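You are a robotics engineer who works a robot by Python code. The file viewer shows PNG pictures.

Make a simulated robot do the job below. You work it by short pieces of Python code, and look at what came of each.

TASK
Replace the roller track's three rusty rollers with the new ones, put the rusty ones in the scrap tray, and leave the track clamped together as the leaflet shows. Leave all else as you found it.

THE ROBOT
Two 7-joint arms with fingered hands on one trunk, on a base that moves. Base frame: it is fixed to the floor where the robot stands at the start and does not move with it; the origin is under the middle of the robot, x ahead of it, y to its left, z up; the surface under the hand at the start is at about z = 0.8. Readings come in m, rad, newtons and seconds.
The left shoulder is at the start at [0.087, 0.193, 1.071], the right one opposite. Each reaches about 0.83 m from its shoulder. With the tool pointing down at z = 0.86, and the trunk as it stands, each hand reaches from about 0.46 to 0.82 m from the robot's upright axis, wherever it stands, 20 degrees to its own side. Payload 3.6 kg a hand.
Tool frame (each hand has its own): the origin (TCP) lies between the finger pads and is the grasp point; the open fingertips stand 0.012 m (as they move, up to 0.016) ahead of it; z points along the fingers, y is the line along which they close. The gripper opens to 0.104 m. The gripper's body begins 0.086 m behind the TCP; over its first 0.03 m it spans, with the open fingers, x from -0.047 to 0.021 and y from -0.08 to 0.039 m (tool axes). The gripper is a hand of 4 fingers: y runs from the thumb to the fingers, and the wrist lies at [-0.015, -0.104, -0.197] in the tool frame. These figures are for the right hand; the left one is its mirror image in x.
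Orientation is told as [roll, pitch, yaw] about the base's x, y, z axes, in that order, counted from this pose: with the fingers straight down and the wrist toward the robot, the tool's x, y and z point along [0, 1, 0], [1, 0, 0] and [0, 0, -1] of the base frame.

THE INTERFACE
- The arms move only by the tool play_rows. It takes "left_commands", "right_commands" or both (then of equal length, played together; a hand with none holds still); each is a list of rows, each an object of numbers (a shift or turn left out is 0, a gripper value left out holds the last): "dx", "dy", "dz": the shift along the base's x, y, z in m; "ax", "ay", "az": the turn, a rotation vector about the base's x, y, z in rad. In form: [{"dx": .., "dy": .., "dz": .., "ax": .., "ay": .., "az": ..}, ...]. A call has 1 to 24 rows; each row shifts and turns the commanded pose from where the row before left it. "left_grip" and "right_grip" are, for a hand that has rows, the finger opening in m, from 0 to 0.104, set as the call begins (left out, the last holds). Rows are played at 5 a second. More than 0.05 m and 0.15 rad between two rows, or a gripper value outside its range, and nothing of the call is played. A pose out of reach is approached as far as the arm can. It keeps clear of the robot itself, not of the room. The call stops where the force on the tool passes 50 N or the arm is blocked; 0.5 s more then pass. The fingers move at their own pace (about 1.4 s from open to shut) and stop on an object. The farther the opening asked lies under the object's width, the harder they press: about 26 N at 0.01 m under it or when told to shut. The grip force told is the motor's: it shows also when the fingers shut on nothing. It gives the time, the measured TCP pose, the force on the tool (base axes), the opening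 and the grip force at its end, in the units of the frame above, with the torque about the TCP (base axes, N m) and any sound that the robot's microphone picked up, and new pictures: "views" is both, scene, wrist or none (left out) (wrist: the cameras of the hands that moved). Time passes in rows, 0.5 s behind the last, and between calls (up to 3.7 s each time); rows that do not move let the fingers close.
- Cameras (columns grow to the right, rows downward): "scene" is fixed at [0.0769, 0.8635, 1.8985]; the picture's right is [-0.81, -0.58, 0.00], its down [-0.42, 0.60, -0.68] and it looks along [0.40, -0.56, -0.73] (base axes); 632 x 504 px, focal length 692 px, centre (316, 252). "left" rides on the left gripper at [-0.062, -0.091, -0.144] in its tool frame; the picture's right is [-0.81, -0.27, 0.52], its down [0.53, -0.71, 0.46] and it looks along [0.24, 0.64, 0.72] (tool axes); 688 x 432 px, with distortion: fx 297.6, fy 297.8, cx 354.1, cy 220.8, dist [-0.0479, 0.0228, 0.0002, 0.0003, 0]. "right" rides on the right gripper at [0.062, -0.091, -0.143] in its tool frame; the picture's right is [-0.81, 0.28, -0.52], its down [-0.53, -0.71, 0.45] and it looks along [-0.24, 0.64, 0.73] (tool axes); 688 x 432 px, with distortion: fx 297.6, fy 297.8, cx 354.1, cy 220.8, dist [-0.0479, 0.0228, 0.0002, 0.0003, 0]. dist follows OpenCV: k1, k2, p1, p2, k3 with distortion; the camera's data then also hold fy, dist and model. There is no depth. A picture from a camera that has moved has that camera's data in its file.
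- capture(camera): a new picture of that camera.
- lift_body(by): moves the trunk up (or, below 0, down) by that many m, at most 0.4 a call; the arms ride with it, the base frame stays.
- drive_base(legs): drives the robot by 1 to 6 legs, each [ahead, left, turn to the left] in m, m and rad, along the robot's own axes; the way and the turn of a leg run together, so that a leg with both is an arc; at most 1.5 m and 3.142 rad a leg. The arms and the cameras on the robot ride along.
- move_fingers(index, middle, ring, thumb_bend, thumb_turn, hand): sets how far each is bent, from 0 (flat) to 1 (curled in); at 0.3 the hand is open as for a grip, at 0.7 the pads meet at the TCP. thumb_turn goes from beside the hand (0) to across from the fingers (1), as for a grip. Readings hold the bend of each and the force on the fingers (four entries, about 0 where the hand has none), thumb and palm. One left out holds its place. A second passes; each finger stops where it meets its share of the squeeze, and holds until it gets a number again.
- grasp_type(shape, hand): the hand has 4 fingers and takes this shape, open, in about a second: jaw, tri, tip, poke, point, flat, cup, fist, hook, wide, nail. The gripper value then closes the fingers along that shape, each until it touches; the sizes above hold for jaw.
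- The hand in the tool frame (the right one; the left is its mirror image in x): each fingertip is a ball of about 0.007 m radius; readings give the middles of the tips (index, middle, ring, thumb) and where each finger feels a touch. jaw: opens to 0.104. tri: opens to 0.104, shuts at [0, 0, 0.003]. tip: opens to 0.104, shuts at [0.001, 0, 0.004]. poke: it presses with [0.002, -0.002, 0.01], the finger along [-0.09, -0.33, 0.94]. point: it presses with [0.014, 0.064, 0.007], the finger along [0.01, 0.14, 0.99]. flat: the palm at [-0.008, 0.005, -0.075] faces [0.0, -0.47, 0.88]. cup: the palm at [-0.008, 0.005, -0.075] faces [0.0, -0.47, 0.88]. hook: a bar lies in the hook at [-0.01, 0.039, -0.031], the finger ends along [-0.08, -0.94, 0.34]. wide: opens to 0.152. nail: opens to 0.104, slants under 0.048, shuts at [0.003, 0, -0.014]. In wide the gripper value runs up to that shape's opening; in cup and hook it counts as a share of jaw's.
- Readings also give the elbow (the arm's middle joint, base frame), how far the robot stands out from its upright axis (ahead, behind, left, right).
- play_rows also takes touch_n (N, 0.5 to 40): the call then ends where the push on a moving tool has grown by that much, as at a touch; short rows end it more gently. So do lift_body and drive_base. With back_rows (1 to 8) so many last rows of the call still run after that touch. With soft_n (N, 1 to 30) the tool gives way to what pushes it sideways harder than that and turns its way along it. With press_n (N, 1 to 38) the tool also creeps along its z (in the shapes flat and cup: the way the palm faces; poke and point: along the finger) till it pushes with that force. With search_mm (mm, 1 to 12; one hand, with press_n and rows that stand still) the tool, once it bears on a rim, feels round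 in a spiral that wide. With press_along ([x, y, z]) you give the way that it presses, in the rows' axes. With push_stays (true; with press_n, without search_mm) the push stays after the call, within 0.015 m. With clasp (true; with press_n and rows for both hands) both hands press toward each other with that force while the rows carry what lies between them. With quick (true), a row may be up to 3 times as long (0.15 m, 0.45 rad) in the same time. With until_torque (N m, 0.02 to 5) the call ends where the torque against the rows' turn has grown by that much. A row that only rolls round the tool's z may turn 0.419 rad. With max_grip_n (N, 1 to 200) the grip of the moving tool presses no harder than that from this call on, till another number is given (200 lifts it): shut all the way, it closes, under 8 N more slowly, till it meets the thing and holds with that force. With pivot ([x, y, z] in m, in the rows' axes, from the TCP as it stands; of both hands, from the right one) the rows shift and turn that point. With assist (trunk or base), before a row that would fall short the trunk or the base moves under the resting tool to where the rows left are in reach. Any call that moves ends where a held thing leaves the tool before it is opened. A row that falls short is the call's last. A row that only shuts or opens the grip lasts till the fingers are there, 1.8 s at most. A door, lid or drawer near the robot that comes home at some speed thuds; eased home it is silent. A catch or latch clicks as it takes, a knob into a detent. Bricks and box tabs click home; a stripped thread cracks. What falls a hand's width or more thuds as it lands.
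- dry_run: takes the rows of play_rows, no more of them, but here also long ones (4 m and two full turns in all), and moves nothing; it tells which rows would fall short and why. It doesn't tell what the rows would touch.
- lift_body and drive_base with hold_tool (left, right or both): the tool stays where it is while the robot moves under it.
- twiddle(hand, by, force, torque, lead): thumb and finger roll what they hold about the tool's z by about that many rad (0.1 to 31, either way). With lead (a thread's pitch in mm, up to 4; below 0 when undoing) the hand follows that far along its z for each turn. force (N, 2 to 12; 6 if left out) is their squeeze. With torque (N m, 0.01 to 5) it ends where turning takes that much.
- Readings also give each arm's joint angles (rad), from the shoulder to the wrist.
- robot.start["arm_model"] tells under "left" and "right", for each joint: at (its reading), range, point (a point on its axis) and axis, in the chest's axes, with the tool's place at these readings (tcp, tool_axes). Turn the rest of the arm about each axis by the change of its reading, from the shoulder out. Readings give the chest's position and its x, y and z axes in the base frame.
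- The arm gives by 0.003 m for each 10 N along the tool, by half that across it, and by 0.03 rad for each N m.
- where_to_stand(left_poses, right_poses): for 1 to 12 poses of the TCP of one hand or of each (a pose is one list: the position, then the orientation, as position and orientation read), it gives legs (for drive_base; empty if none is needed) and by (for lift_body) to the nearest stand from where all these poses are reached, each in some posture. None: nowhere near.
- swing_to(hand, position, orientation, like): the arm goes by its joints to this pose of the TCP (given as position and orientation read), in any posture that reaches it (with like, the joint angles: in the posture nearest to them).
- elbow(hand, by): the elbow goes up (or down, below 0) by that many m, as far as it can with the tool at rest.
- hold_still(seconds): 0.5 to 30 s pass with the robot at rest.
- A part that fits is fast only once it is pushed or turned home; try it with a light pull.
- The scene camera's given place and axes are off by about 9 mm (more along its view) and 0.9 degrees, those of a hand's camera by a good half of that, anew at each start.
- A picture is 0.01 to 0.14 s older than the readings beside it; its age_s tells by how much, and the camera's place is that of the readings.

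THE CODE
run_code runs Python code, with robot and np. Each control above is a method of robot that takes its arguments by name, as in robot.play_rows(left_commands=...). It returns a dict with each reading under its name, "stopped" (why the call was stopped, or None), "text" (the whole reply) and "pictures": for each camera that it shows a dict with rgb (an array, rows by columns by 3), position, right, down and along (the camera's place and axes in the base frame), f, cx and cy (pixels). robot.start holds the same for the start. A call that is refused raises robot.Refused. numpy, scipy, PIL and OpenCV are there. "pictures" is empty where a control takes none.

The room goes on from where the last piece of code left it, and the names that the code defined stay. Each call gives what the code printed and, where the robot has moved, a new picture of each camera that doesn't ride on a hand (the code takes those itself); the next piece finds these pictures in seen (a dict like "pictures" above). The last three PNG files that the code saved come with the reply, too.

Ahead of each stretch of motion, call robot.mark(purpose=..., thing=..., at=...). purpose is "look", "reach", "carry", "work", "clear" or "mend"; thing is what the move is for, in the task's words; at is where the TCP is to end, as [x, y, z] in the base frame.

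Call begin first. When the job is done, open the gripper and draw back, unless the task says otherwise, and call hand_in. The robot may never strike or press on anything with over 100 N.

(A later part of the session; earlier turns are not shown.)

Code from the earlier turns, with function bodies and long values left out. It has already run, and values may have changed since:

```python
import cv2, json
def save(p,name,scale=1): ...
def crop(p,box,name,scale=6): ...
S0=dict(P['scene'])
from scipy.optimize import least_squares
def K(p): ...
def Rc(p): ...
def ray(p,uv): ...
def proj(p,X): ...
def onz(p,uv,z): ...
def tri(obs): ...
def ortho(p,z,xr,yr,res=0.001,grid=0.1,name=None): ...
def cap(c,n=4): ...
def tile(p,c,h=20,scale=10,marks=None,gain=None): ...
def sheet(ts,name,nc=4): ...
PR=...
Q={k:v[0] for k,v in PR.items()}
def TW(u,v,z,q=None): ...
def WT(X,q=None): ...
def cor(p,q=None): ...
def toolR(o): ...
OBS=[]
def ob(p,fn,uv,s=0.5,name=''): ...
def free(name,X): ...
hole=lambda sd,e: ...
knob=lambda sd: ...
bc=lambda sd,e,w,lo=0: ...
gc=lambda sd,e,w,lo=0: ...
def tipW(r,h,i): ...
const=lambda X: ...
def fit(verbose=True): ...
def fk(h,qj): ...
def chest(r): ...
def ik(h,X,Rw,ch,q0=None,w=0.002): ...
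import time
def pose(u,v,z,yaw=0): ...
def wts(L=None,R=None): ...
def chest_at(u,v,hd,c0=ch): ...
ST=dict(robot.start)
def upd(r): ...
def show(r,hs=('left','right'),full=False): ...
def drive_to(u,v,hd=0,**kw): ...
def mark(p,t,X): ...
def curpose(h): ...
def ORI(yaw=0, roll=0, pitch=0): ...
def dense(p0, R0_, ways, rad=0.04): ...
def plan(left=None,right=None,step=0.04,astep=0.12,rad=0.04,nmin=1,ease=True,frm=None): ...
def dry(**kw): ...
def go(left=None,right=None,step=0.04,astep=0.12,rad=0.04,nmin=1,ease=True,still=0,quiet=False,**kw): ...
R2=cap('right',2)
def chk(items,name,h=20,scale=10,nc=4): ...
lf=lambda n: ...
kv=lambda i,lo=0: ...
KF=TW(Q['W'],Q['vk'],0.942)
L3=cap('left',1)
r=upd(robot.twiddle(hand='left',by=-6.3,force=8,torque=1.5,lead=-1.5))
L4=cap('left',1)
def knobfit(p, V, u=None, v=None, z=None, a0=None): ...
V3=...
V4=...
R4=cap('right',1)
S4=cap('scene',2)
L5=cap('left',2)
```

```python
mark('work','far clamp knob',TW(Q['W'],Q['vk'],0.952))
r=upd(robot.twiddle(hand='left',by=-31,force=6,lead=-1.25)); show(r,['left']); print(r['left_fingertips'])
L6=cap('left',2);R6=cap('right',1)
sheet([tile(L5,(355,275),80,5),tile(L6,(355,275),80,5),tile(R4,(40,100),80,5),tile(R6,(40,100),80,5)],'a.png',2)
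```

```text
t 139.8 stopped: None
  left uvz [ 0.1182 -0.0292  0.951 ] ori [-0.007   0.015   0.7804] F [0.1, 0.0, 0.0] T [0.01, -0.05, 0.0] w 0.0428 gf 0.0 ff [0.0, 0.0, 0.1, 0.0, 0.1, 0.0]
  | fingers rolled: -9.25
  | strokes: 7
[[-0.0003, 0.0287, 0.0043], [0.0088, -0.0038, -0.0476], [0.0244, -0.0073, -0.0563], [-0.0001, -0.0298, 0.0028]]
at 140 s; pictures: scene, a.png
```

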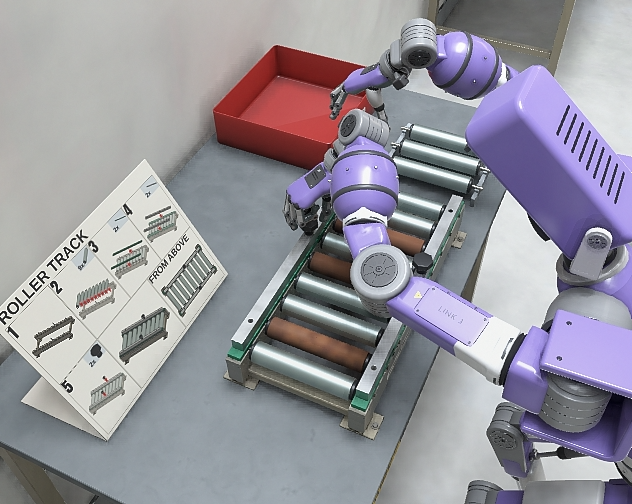

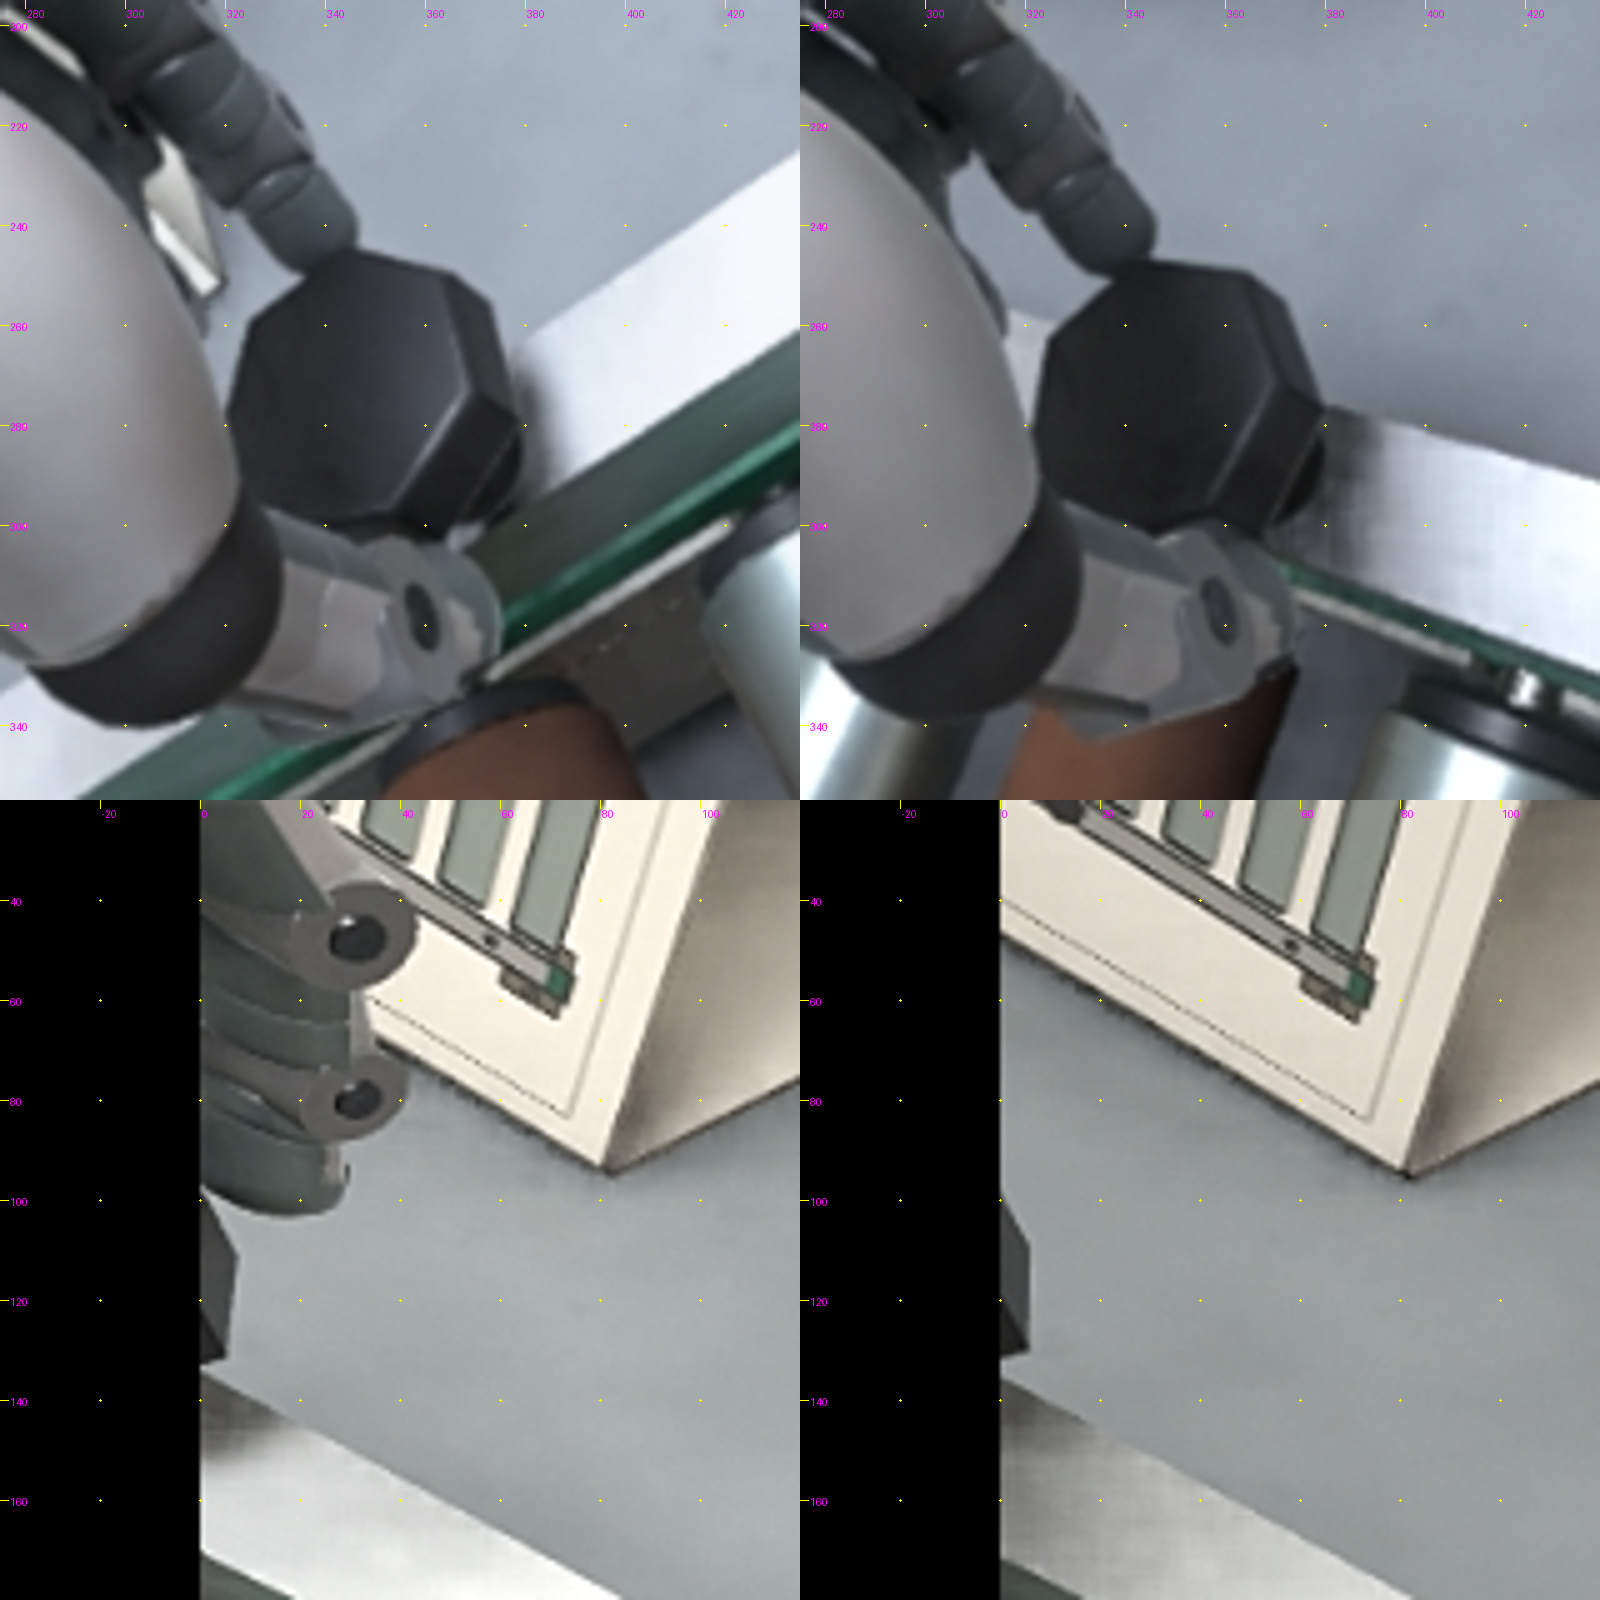

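```python
save(L6,'a.png',2)
chk([(L6,hole(1,-1)),(L6,hole(1,1)),(L6,lf('T')),(L6,lf('A')),(L6,lf('C')),(L5,bc(1,-1,1)),(L6,lf('B')),(L6,tipW(ST,'left',0))],'b.png')
chk([(L6,np.array([kv(i)(Q) for i in range(7)]))],'c.png',h=40)
```

```text
left [817.7 435.5]
left [213. 234.]
left [ 337.  -139.3]
left [401.3 185.1]
left [441.2  78.5]
left [675.8  61.7]
left [232.9 175.5]
left [337.1 239.2]
left [351.6 273.9]
at 140 s; pictures: a.png, b.png, c.png
```

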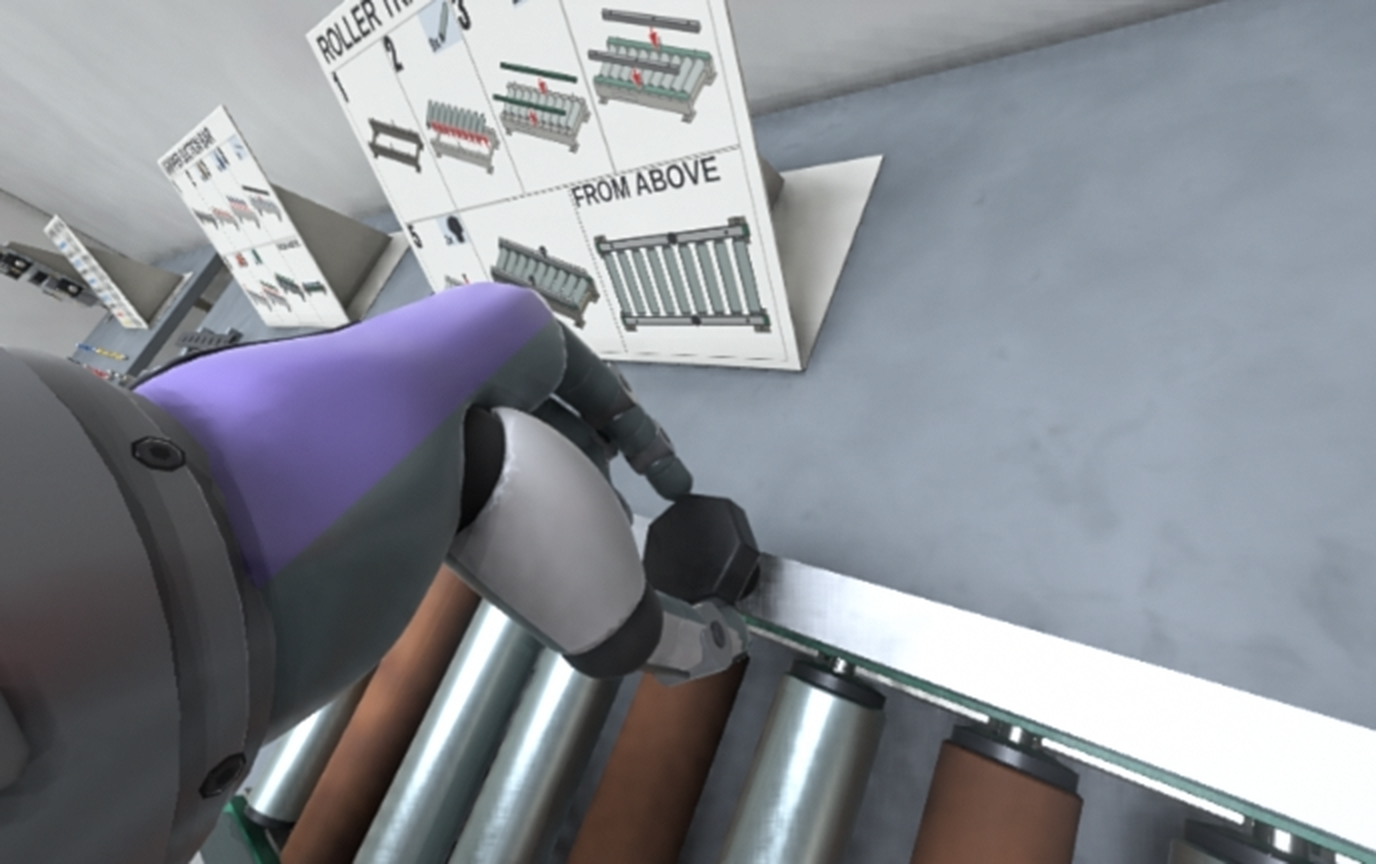

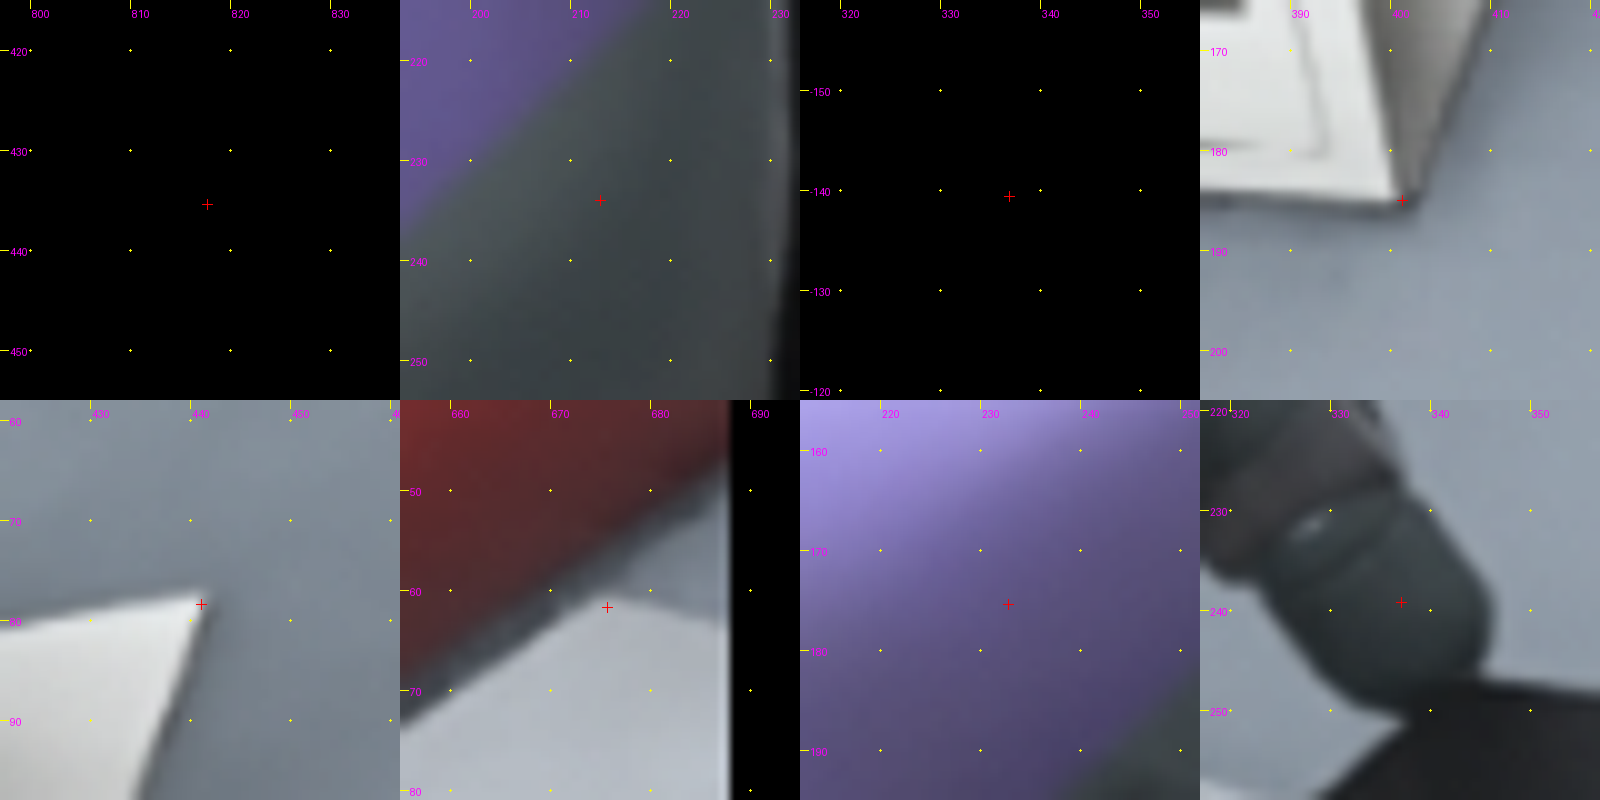

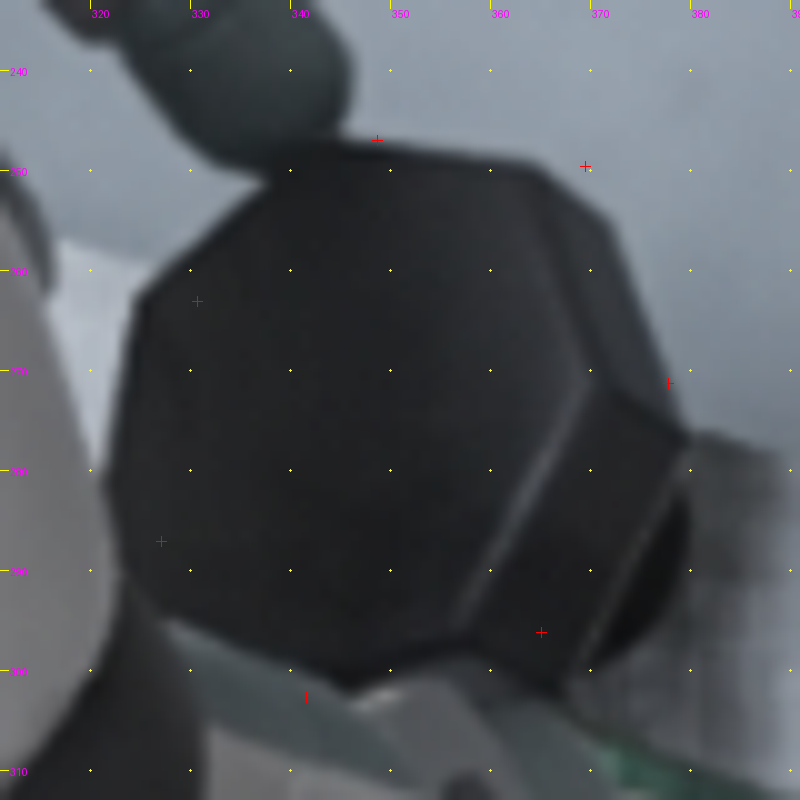

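```python
PICS={}
def reg(p,name,st=0.0005,sr=0.0015):
    p['id']=name; PICS[name]=p
    for i in range(3):
        PR[f'{name}_t{i}']=(0,st);PR[f'{name}_r{i}']=(0,sr);Q.setdefault(f'{name}_t{i}',0.);Q.setdefault(f'{name}_r{i}',0.)
def cor(p,q=None):
    q=q or Q; c=p['cam']
    if '_R' not in p:
        U,_,Vt=np.linalg.svd(Rc(p)); p['_R']=U@Vt
    R=p['_R']; n=p.get('id')
    rv=np.array([q[f'{c}_r{i}'] for i in range(3)]); t=np.array([q[f'{c}_t{i}'] for i in range(3)])
    if n: rv=rv+[q[f'{n}_r{i}'] for i in range(3)]; t=t+[q[f'{n}_t{i}'] for i in range(3)]
    R2=R@cv2.Rodrigues(rv)[0]
    o=dict(p); o['position']=np.array(p['position'])+R@t; o['right'],o['down'],o['along']=R2.T; return o
def proj(p,X):
    X=np.asarray(X,float); C=(X-p['position'])@Rc(p); x=C[...,0]/C[...,2];y=C[...,1]/C[...,2]
    d=p.get('dist',(0,0,0,0,0)); r2=x*x+y*y; k=1+d[0]*r2+d[1]*r2*r2
    return np.stack([(x*k+2*d[2]*x*y+d[3]*(r2+2*x*x))*p['f']+p['cx'],(y*k+d[2]*(r2+2*y*y)+2*d[3]*x*y)*p.get('fy',p['f'])+p['cy']],-1)
for n in ['L0','R0','L1','R1','L2','R2','L5','L6','R4','R6']: reg(globals()[n],n)
reg(L3,'L3',0.001,0.004)
# tips are tied to the hand, not to the picture's pose error
def notid(p): o=dict(p);o.pop('id',None);return o
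OBS=[(notid(p) if n=='tip' and p['cam']!='scene' else p,fn,uv,s,n) for p,fn,uv,s,n in OBS]
def kvx(tag,i,lo=0): return lambda q:TW(q['W']+q['kr']*np.cos(q['ka'+tag]-i*2*np.pi/7),q['vk']+q['kr']*np.sin(q['ka'+tag]-i*2*np.pi/7),q['zk'+tag]-lo*q['kh'],q)
for tag,a in (('5',-0.43),('6',0.49)):
    PR['ka'+tag]=(a,1);PR['zk'+tag]=(0.946,0.01);Q['ka'+tag]=a;Q['zk'+tag]=0.946
for i,lo,uv in V3: ob(L3,kv(i,lo),uv,0.9,'kv')
for i,lo,uv in V4: ob(L5,kvx('5',i,lo),uv,0.9,'kv')
for i,lo,uv in [(0,0,(343,246.5)),(1,0,(364,249)),(2,0,(370.5,271)),(3,0,(357,296.3)),(6,0,(324.5,263)),(1,1,(372,255)),(2,1,(380,276.5))]: ob(L6,kvx('6',i,lo),uv,0.9,'kv')
ob(R2,kv(1,1),(7.9,131.3),0.4,'kv');ob(R2,kv(0,1),(7.7,111.2),0.7,'kv');ob(R4,kvx('5',1,1),(5.5,131.5),0.4,'kv');ob(R4,kvx('5',0,1),(7.7,111.5),0.7,'kv');ob(R6,kvx('6',2,1),(5.8,130),0.4,'kv');ob(R6,kvx('6',1,1),(5.8,109),0.7,'kv')
ob(R4,hole(1,-1),(222.7,272.1),0.4);ob(R4,lf('A'),(80.8,93.4));ob(R6,lf('A'),(80.8,93.8))
for p,fn,uv in [(L3,hole(1,-1),(629,129.4)),(L3,hole(1,1),(152,410.5)),(L3,lf('T'),(150.9,42.3)),(L5,hole(1,-1),(609.4,124.5)),(L5,lf('T'),(139.8,57.3)),(L5,bc(1,-1,1),(675,60.3)),(L6,lf('A'),(400.7,185)),(L6,lf('C'),(441.8,77.4))]: ob(p,fn,uv,0.6)
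ob(notid(L6),const(tipW(ST,'left',0)),(337.2,241),1.5,'tip')
_fit=fit
def fit(keys=None):
    _fit(False)
    ks=keys or [k for k in PR if not(k[0] in 'LR' and '_' in k) and not k.startswith('leaf')]
    print(' '.join(f'{k}={Q[k]:.4f}' for k in ks))
    for p,fn,uv,s,n in OBS:
        e=proj(cor(p),fn(Q))-uv
        if np.abs(e).max()>2*s: print(p.get('id',p['cam']),n,uv,e)
t0=time.time();fit();print(time.time()-t0)
for n in PICS: print(n,np.array([Q[f'{n}_{a}{i}'] for a in 'tr' for i in range(3)]))
```

```text
x0=0.5254 y0=0.0956 th=0.1724 W=0.1182 zb=0.9150 bw=0.0111 bh=0.0240 bl=0.2605 vh=0.2105 vk=-0.0303 zk=0.9468 gl=0.2753 gw=0.0129 gh=0.0093 zt=0.8000 scene_t0=0.0022 scene_r0=-0.0029 scene_t1=0.0005 scene_r1=-0.0009 scene_t2=-0.0058 scene_r2=0.0103 left_t0=0.0056 left_r0=0.0001 left_t1=0.0020 left_r1=-0.0026 left_t2=-0.0095 left_r2=0.0042 right_t0=-0.0018 right_r0=-0.0008 right_t1=0.0023 right_r1=-0.0062 right_t2=-0.0015 right_r2=0.0006 boltNR0=0.4273 boltNR1=-0.1756 boltNR2=0.8075 kr=0.0193 ka=-0.3472 kh=0.0118 ka5=-0.4160 zk5=0.9477 ka6=0.5262 zk6=0.9499
10.664461612701416
L0 [-0.0001  0.0002 -0.0005  0.      0.0006  0.0003]
R0 [-0.0006 -0.0001  0.0001  0.0001 -0.0017  0.0005]
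L1 [ 0.0005 -0.0002  0.      0.0012  0.0016 -0.0002]
R1 [-0.     -0.0001  0.0002  0.      0.0002  0.0002]
L2 [-0.0006  0.0002 -0.0001 -0.0011 -0.002   0.0002]
R2 [ 0.0001  0.0003 -0.0006  0.0001  0.     -0.0001]
L5 [-0.      0.0001  0.0002 -0.0004  0.      0.0001]
L6 [ 0.0003 -0.0002  0.0001 -0.0001 -0.0001 -0.0002]
R4 [ 0.0002  0.0001 -0.0001  0.0002  0.0002 -0.0005]
R6 [ 0.0003 -0.0001  0.0004 -0.0003  0.001   0.    ]
L3 [0.001  0.0007 0.0003 0.     0.0003 0.0002]
at 140 s; pictures: none, as the robot has not moved
```

```python
PITCH=0.00125
def yaw_now(h='left'): return ST[h+'_orientation'][2]-Q['th']
def stroke_rows(h,X,yaw,rstep=0.35,lead=0,tail=0):
    p,R=curpose(h); y0=yaw_now(h); dy=yaw-y0
    n=max(2,int(np.ceil(abs(dy)/rstep+1))); w=np.ones(n); w[0]=w[-1]=0.5; w/=w.sum()
    d=np.array(X)-p
    return [{'dx':0.}]*lead+[dict(dx=float(d[0]*k),dy=float(d[1]*k),dz=float(d[2]*k),az=float(dy*k)) for k in w]+[{'dx':0.}]*tail
def tiltfix(h):
    p,R=curpose(h); z=R[:,2]; a=np.cross(z,[0,0,-1.]); return dict(ax=float(a[0]),ay=float(a[1]))
KZ={'far':0.9499}
rows=stroke_rows('left',TW(Q['W'],Q['vk'],KZ['far']-0.0025),-1.5)
print(robot.dry_run(left_commands=rows)['text'])
for y in np.arange(-1.7,1.2,0.4):
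    qj,e,er=ik('left',TW(Q['W'],Q['vk'],0.948),ORI(y),chest(ST),ST['left_joint angles']); print(round(y,1),round(e,4),np.round(qj,2))
```

```text
every row is in reach
left fingertips at the last pose, as now bent (base frame): [[0.654, 0.058, 0.942], [0.655, 0.091, 0.994], [0.67, 0.098, 1.002], [0.64, 0.115, 0.944]]
-1.7 0.0001 [ 2.   -0.04 -0.68  0.75  1.33 -1.68 -1.01]
-1.3 0.0 [ 1.91  0.1  -0.78  1.13  1.26 -1.52 -0.47]
-0.9 0.0 [ 1.93  0.2  -0.94  1.35  1.13 -1.42  0.07]
-0.5 0.0 [ 1.99  0.22 -1.09  1.46  0.96 -1.45  0.6 ]
-0.1 0.0 [ 2.05  0.15 -1.18  1.46  0.82 -1.62  1.03]
0.3 0.0 [ 2.08  0.04 -1.22  1.34  0.74 -1.82  1.37]
0.7 0.0 [ 2.11 -0.11 -1.22  1.12  0.68 -1.99  1.64]
1.1 0.0 [ 2.25 -0.28 -1.43  0.74  0.93 -2.01  1.94]
at 140 s; pictures: scene
```

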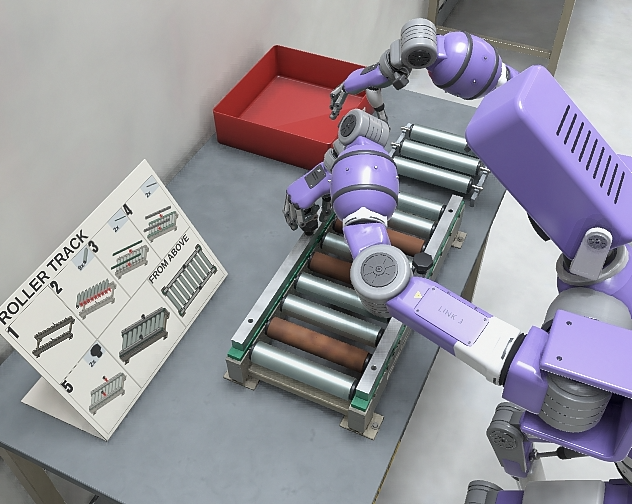

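```python
def rowsplay(h,rows,**kw):
    if 'grip' in kw: kw[h+'_grip']=kw.pop('grip')
    return upd(robot.play_rows(**{h+'_commands':rows},**kw))
def brief(r,h):
    print('t',r['clock'],r['stopped'],WT(r[h+'_position']),np.array(r[h+'_orientation'])-[0,0,Q['th']],'F',r[h+'_force'],r.get(h+'_mean force'),'T',r[h+'_wrist_torque'],'w',r[h+'_gripper_width'],'gf',r[h+'_grip_force'],[l for l in r['text'].split('\n') if 'sound' in l.lower() or 'hear' in l.lower()])
def undo_cycle(h,key,u,ya,yb,pull=0.0015,rstep=0.3):
    X=TW(u,Q['vk'],KZ[key]-0.0025)
    rows=stroke_rows(h,X,ya,rstep,lead=1); rows[0].update(tiltfix(h))
    r=rowsplay(h,rows,grip=0.05); brief(r,h)
    dz=PITCH*(yb-ya)/2/np.pi
    rows=stroke_rows(h,X+[0,0,dz],yb,rstep,lead=2)+[dict(dz=pull)]
    r=rowsplay(h,rows,grip=0.02,max_grip_n=10); brief(r,h); KZ[key]+=dz
    return r
mark('work','far clamp knob',TW(Q['W'],Q['vk'],0.952))
r=undo_cycle('left','far',Q['W'],-1.5,0.75)
L7=cap('left',1)
sheet([tile(L6,(355,275),80,5),tile(L7,(355,275),80,5)],'a.png',2)
```

```text
t 142.2 None [ 0.118  -0.0297  0.9468] [-0.004  -0.005  -1.5044] F [-0.2, 0.1, -1.0] None T [0.01, -0.01, 0.0] w 0.048 gf 0.0 []
t 145.5 None [ 0.1182 -0.0308  0.9481] [-0.001  -0.001   0.7546] F [-2.2, 1.6, 0.8] None T [0.01, 0.02, -0.03] w 0.034 gf 10.3 []
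at 146 s; pictures: scene, a.png
```

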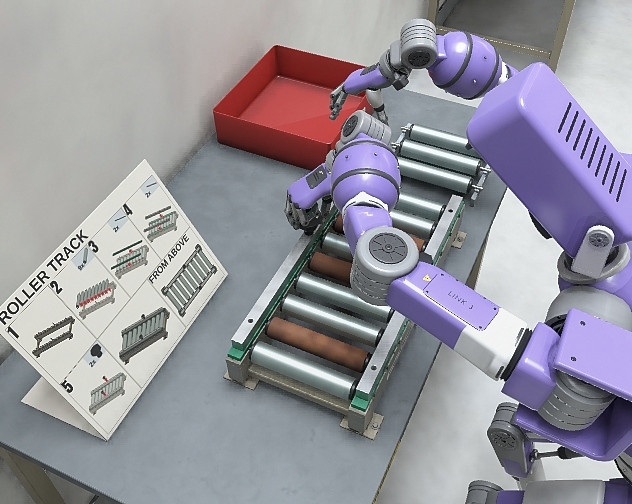

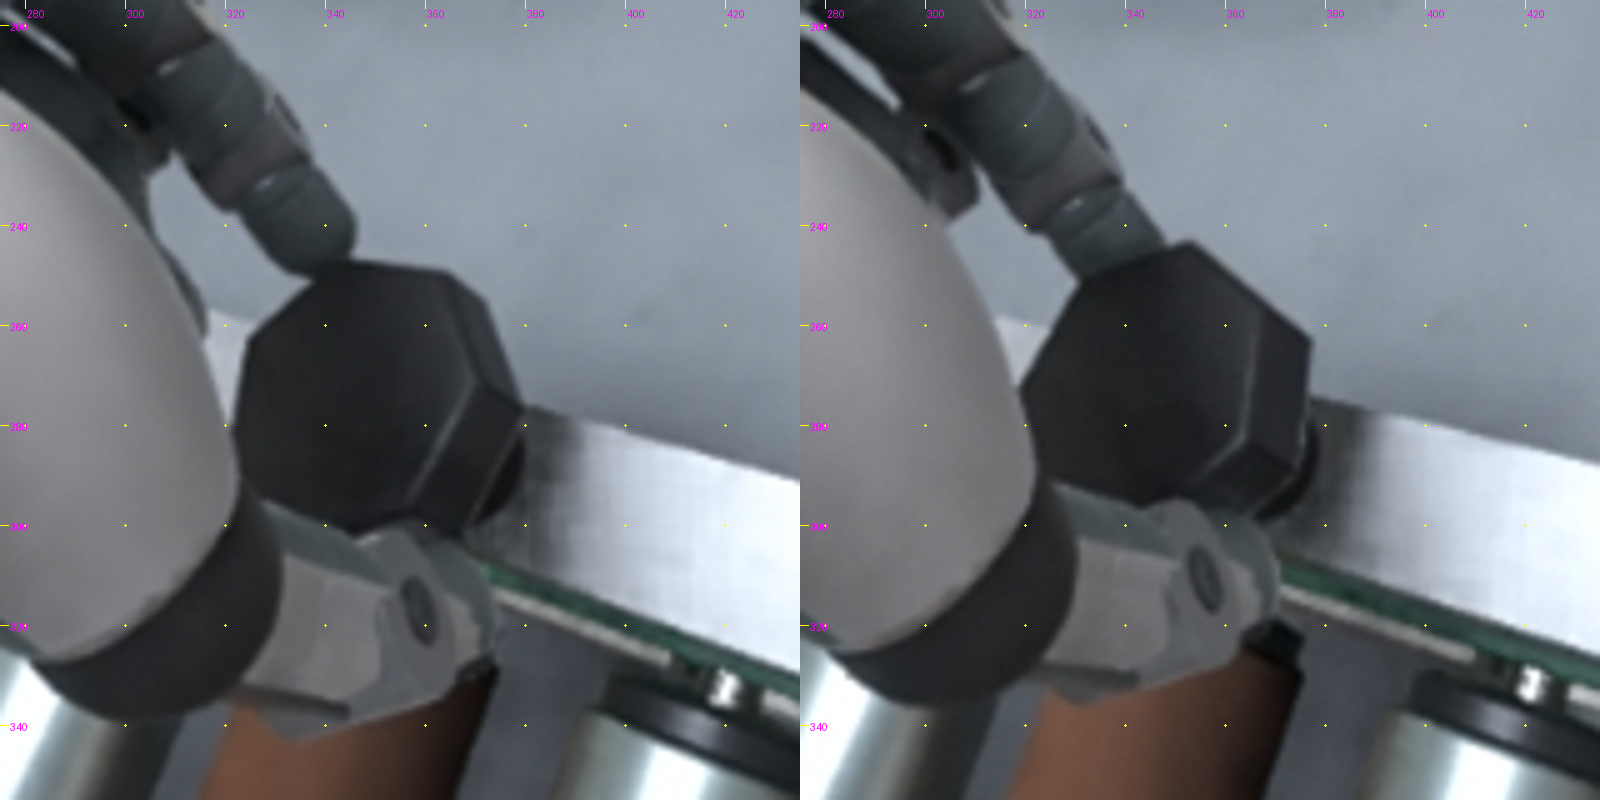

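```python
def undo_cycle(h,key,u,ya,yb,pull=0.003,rstep=0.3):
    X=TW(u,Q['vk'],KZ[key]-0.0025)
    rows=stroke_rows(h,X,ya,rstep,lead=1); rows[0].update(tiltfix(h))
    r=rowsplay(h,rows,grip=0.05); brief(r,h)
    dz=PITCH*(yb-ya)/2/np.pi
    rows=stroke_rows(h,X+[0,0,dz],yb,rstep,lead=2); rows[-1]['dz']+=pull/2; rows[-2]['dz']+=pull/2
    rows+=[{'dx':0.}]*2
    r=rowsplay(h,rows,grip=0.02,max_grip_n=10); brief(r,h); KZ[key]+=dz
    return r
r=undo_cycle('left','far',Q['W'],-1.5,0.75)
L8=cap('left',1);R8=cap('right',1)
sheet([tile(L7,(355,275),80,5),tile(L8,(355,275),80,5)],'a.png',2); print(KZ)
```

```text
t 148.0 None [ 0.1184 -0.0307  0.9496] [-0.003   0.     -1.5044] F [-0.9, -0.5, 0.9] None T [0.03, 0.03, 0.03] w 0.0496 gf 0.1 []
t 151.3 None [ 0.1194 -0.0289  0.9497] [-0.002   0.003   0.7506] F [1.2, -2.6, -0.3] [0.36, -1.57, 0.08] T [0.0, 0.03, 0.0] w 0.0323 gf 10.0 []
{'far': 0.9507952465548919}
at 151 s; pictures: scene, a.png
```

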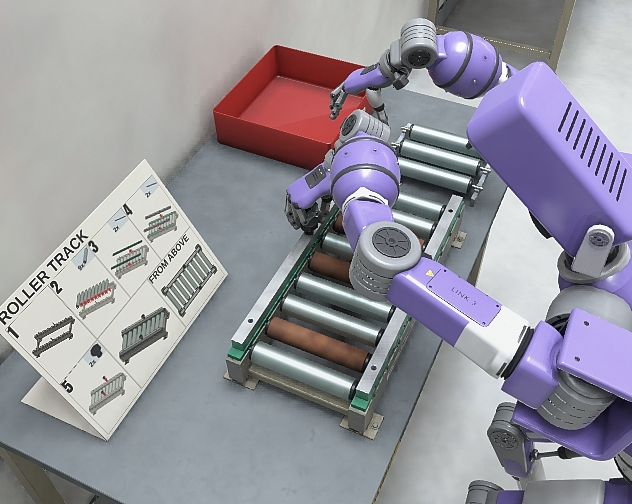

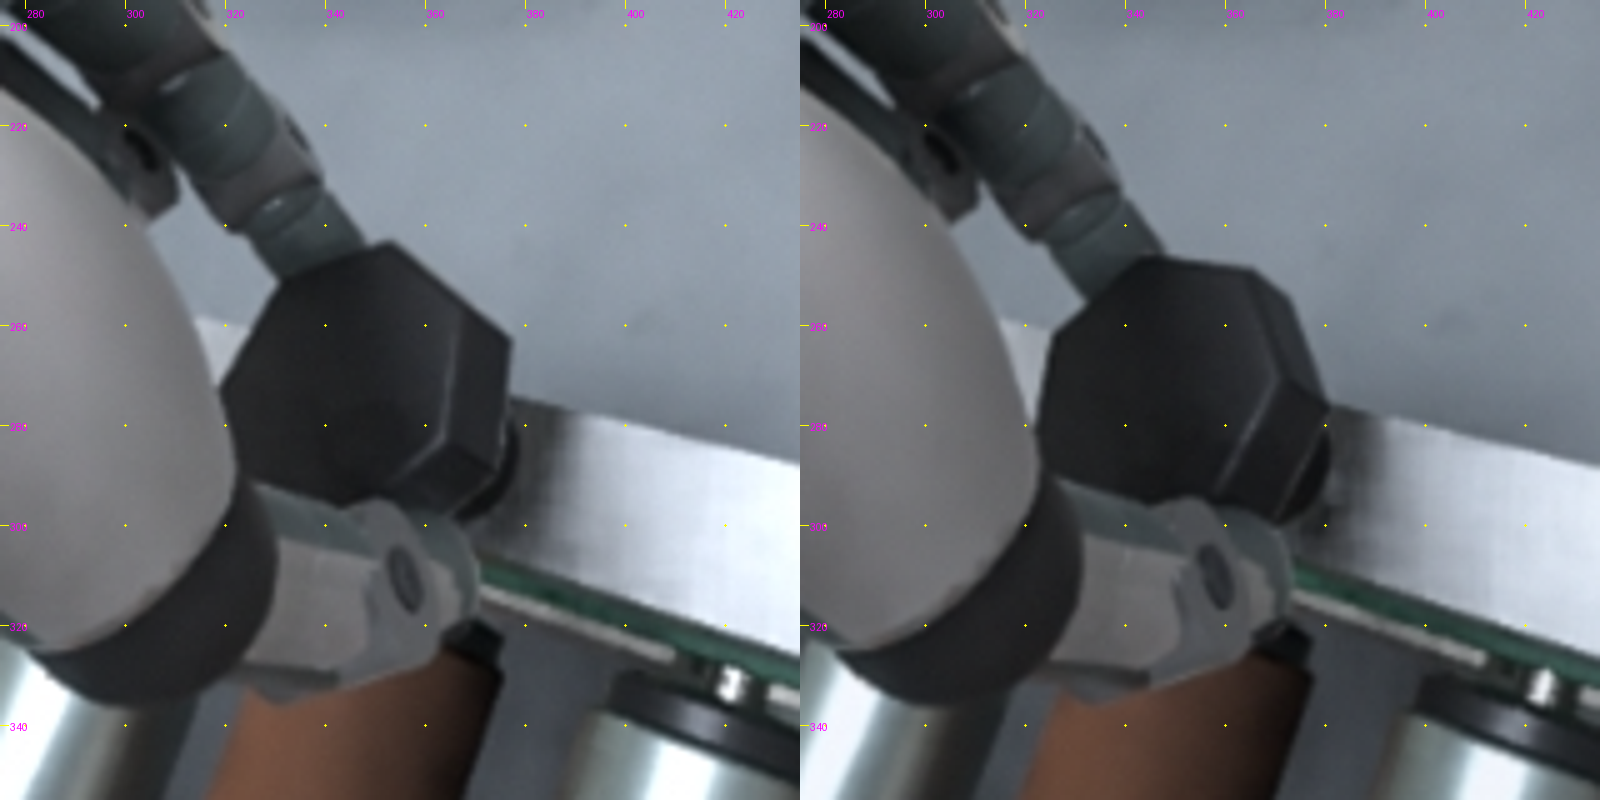

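```python
BIAS={'far':np.array([0,0,-0.002])}
def undo_cycle(h,key,u,ya,yb,rstep=0.3):
    X=TW(u,Q['vk'],KZ[key]-0.0028)
    rows=stroke_rows(h,X+BIAS[key],ya,rstep,lead=1); rows[0].update(tiltfix(h))
    r=rowsplay(h,rows,grip=0.05); brief(r,h)
    p=np.array(r[h+'_position']); BIAS[key]=BIAS[key]+0.5*(X-p)*[0,0,1]
    dz=PITCH*(yb-ya)/2/np.pi
    rows=stroke_rows(h,np.r_[X[:2],p[2]+dz],yb,rstep,lead=2)
    r=rowsplay(h,rows,grip=0.02,max_grip_n=10,press_n=2.5,press_along=[0,0,1]); brief(r,h); KZ[key]+=dz
    return r,r[h+'_position'][2]-p[2]
r,up=undo_cycle('left','far',Q['W'],-1.5,0.75); print(up); show(r,[])
L9=cap('left',1)
sheet([tile(L8,(355,275),80,5),tile(L9,(355,275),80,5)],'a.png',2); print(KZ)
```

```text
t 153.7 None [ 0.1176 -0.0328  0.9485] [-0.002  -0.006  -1.5014] F [-0.5, 0.7, -0.1] None T [0.0, -0.04, -0.02] w 0.0491 gf 0.0 []
t 157.2 None [ 0.1184 -0.0288  0.9486] [ 0.001  -0.001   0.7506] F [2.1, -2.2, -2.9] None T [0.01, 0.01, -0.05] w 0.0336 gf 9.8 []
9.999999999998899e-05
t 157.2 stopped: None
  | left joints allow a turn about the tool's z of: [2.618, -0.349]
{'far': 0.9512428698323379}
at 157 s; pictures: scene, a.png
```

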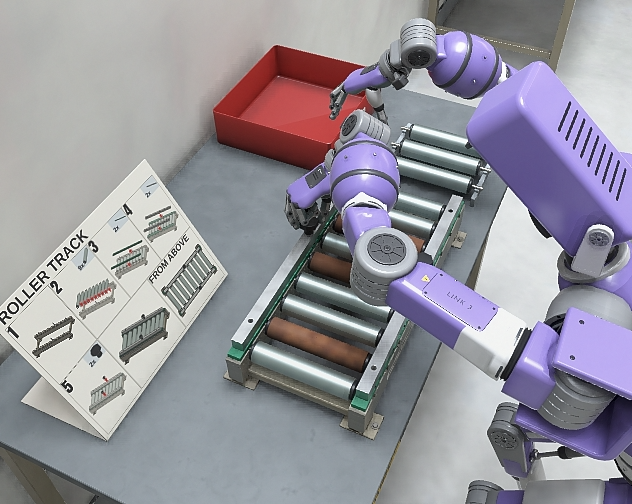

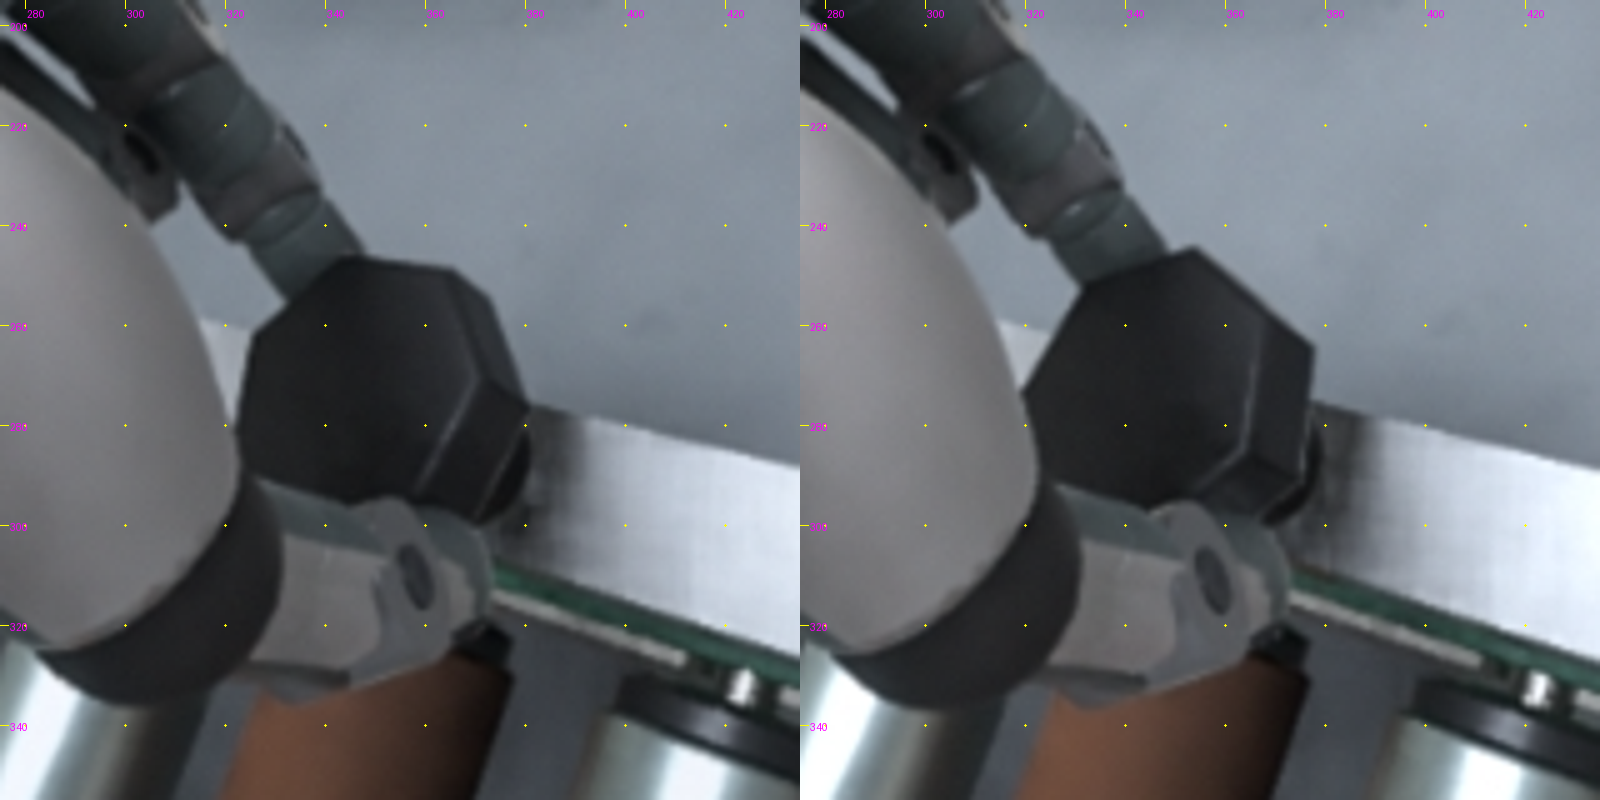

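```python
EXY={'far':np.zeros(2)}
def undo_cycle(h,key,u,ya,yb,rstep=0.3,first=False,**kw):
    X=TW(u,Q['vk'],KZ[key]-0.0028); p=np.array(ST[h+'_position'])
    if not first:
        rows=stroke_rows(h,np.r_[p[:2]+EXY[key],X[2]+BIAS[key][2]],ya,rstep,lead=1); t=tiltfix(h); rows[0].update({k:0.5*v for k,v in t.items()})
        r=rowsplay(h,rows,grip=0.05)
        if r['stopped']: brief(r,h); return r,None
        p=np.array(r[h+'_position']); BIAS[key]=BIAS[key]+0.4*(X-p)*[0,0,1]
    dz=PITCH*(yb-ya)/2/np.pi
    rows=stroke_rows(h,p+[0,0,dz],yb,rstep,lead=2)
    r=rowsplay(h,rows,grip=0.02,max_grip_n=10,press_n=2.5,press_along=[0,0,1]); print('  from',WT(p),end=' '); brief(r,h); KZ[key]+=dz
    p2=np.array(r[h+'_position']); EXY[key]=0.5*(X-(p+p2)/2)[:2]
    return r,p2[2]-p[2]
EXY['far']=np.array([0,0.001])
for i in range(10):
    r,up=undo_cycle('left','far',Q['W'],-1.5,0.75)
    if up is None or r['stopped'] or up>0.003 or r['left_gripper_width']<0.03: break
L10=cap('left',1);R10=cap('right',1)
sheet([tile(L10,(355,275),80,5),tile(R10,(40,100),80,5)],'a.png',2); print(KZ)
```

```text
from [ 0.1183 -0.0308  0.9483] t 164.5 None [ 0.1192 -0.0302  0.9512] [-0.001   0.003   0.7486] F [-0.4, -2.0, -2.8] None T [0.0, -0.01, -0.07] w 0.0312 gf 10.0 []
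  from [ 0.1172 -0.0313  0.9463] t 170.4 None [ 0.1174 -0.0301  0.9508] [-0.001   0.003   0.7616] F [0.2, -0.2, 0.0] None T [0.0, -0.01, 0.01] w 0.0339 gf 10.7 []
{'far': 0.9521381163872298}
at 170 s; pictures: scene, a.png
```

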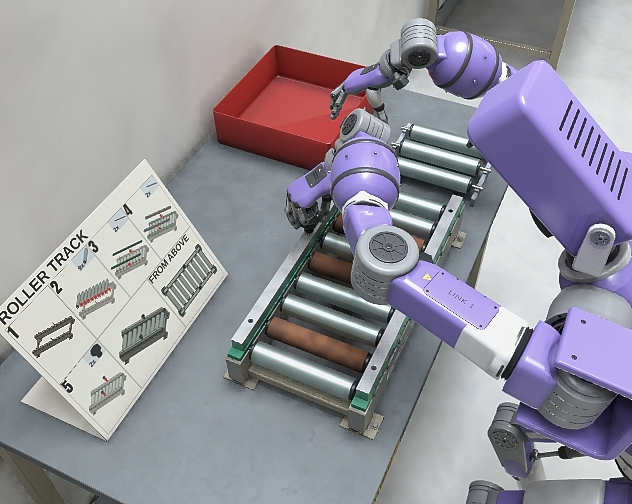

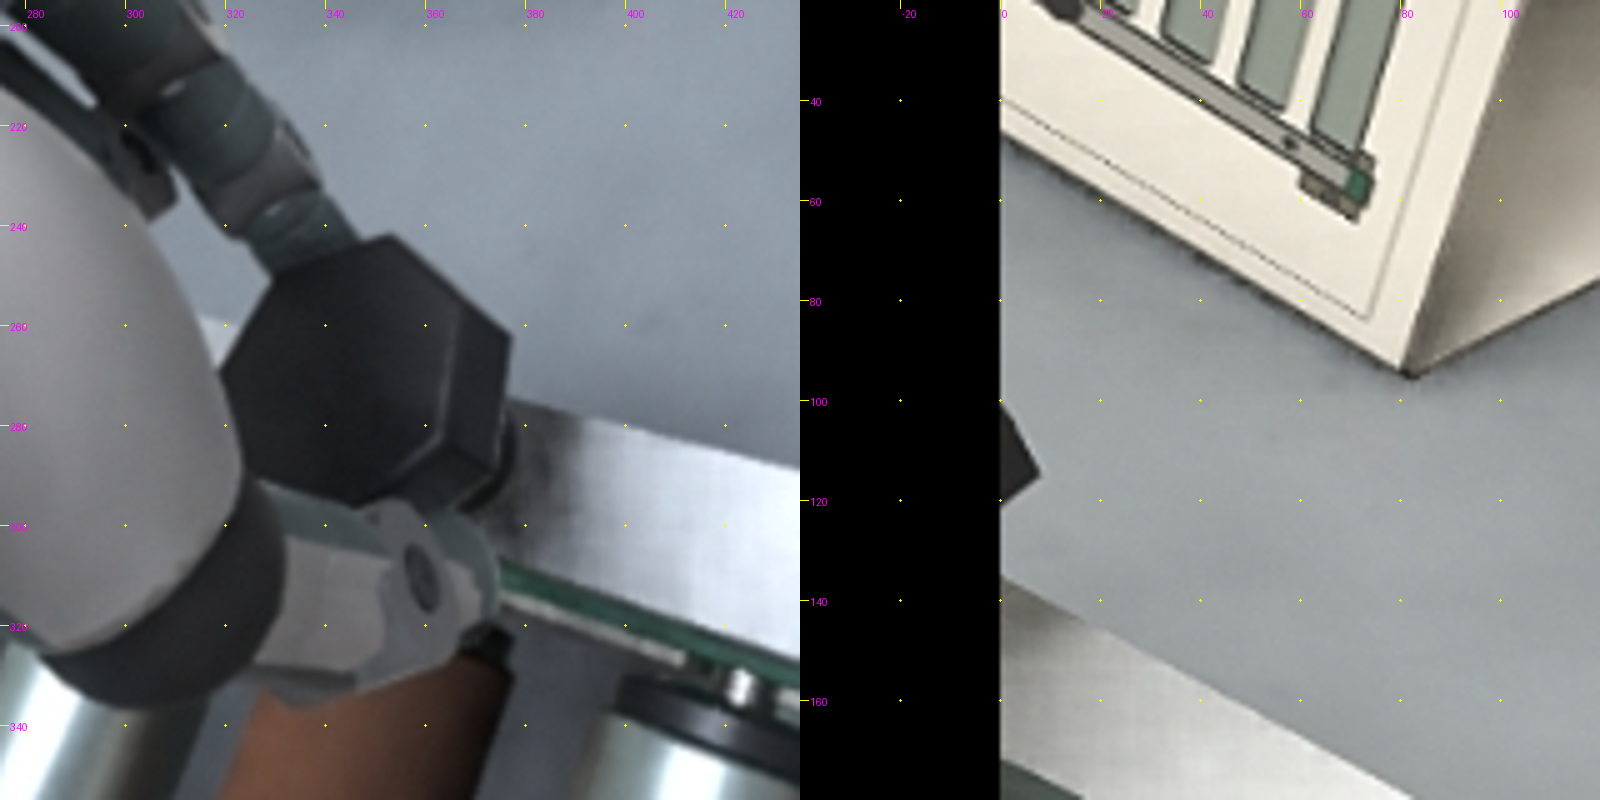

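```python
KP={'far':(0.04,0.36),'near':(-0.05,0.36)}
mark('carry','far clamp knob',TW(*KP['far'],0.828))
p,R=curpose('left')
r=go(left=[(p+[0,0,0.012],None)],step=0.006,touch_n=4,ease=False)
if not r['stopped']:
    r=go(left=[(p+[0,0,0.04],None,0.015),(TW(0.06,0.33,0.98),ORI(0.1),0.06),(TW(*KP['far'],0.90),ORI(0),0.03),(TW(*KP['far'],0.838),ORI(0))])
    L11=cap('left',1);R11=cap('right',2);save(L11,'a.png',2);save(R11,'b.png',2)
```

```text
t 171.5 stopped: None
  left uvz [ 0.1167 -0.0292  0.9624] ori [0.     0.002  0.7586] F [-0.6, 0.1, 0.3] T [0.0, 0.03, 0.02] w 0.0339 gf 9.8 ff [9.1, 0.0, 0.0, 0.1, 9.1, 0.0]
  | left joints allow a turn about the tool's z of: [2.618, -0.349]
t 175.0 stopped: None
  left uvz [0.0447 0.3563 0.8412] ori [ 0.006  -0.005   0.0046] F [0.0, 0.2, -0.5] T [-0.02, -0.03, -0.02] w 0.0338 gf 10.3 ff [8.9, 0.0, 0.0, 0.0, 8.9, 0.0]
  | left joints allow a turn about the tool's z of: [3.316, -2.443]
at 175 s; pictures: scene, a.png, b.png
```

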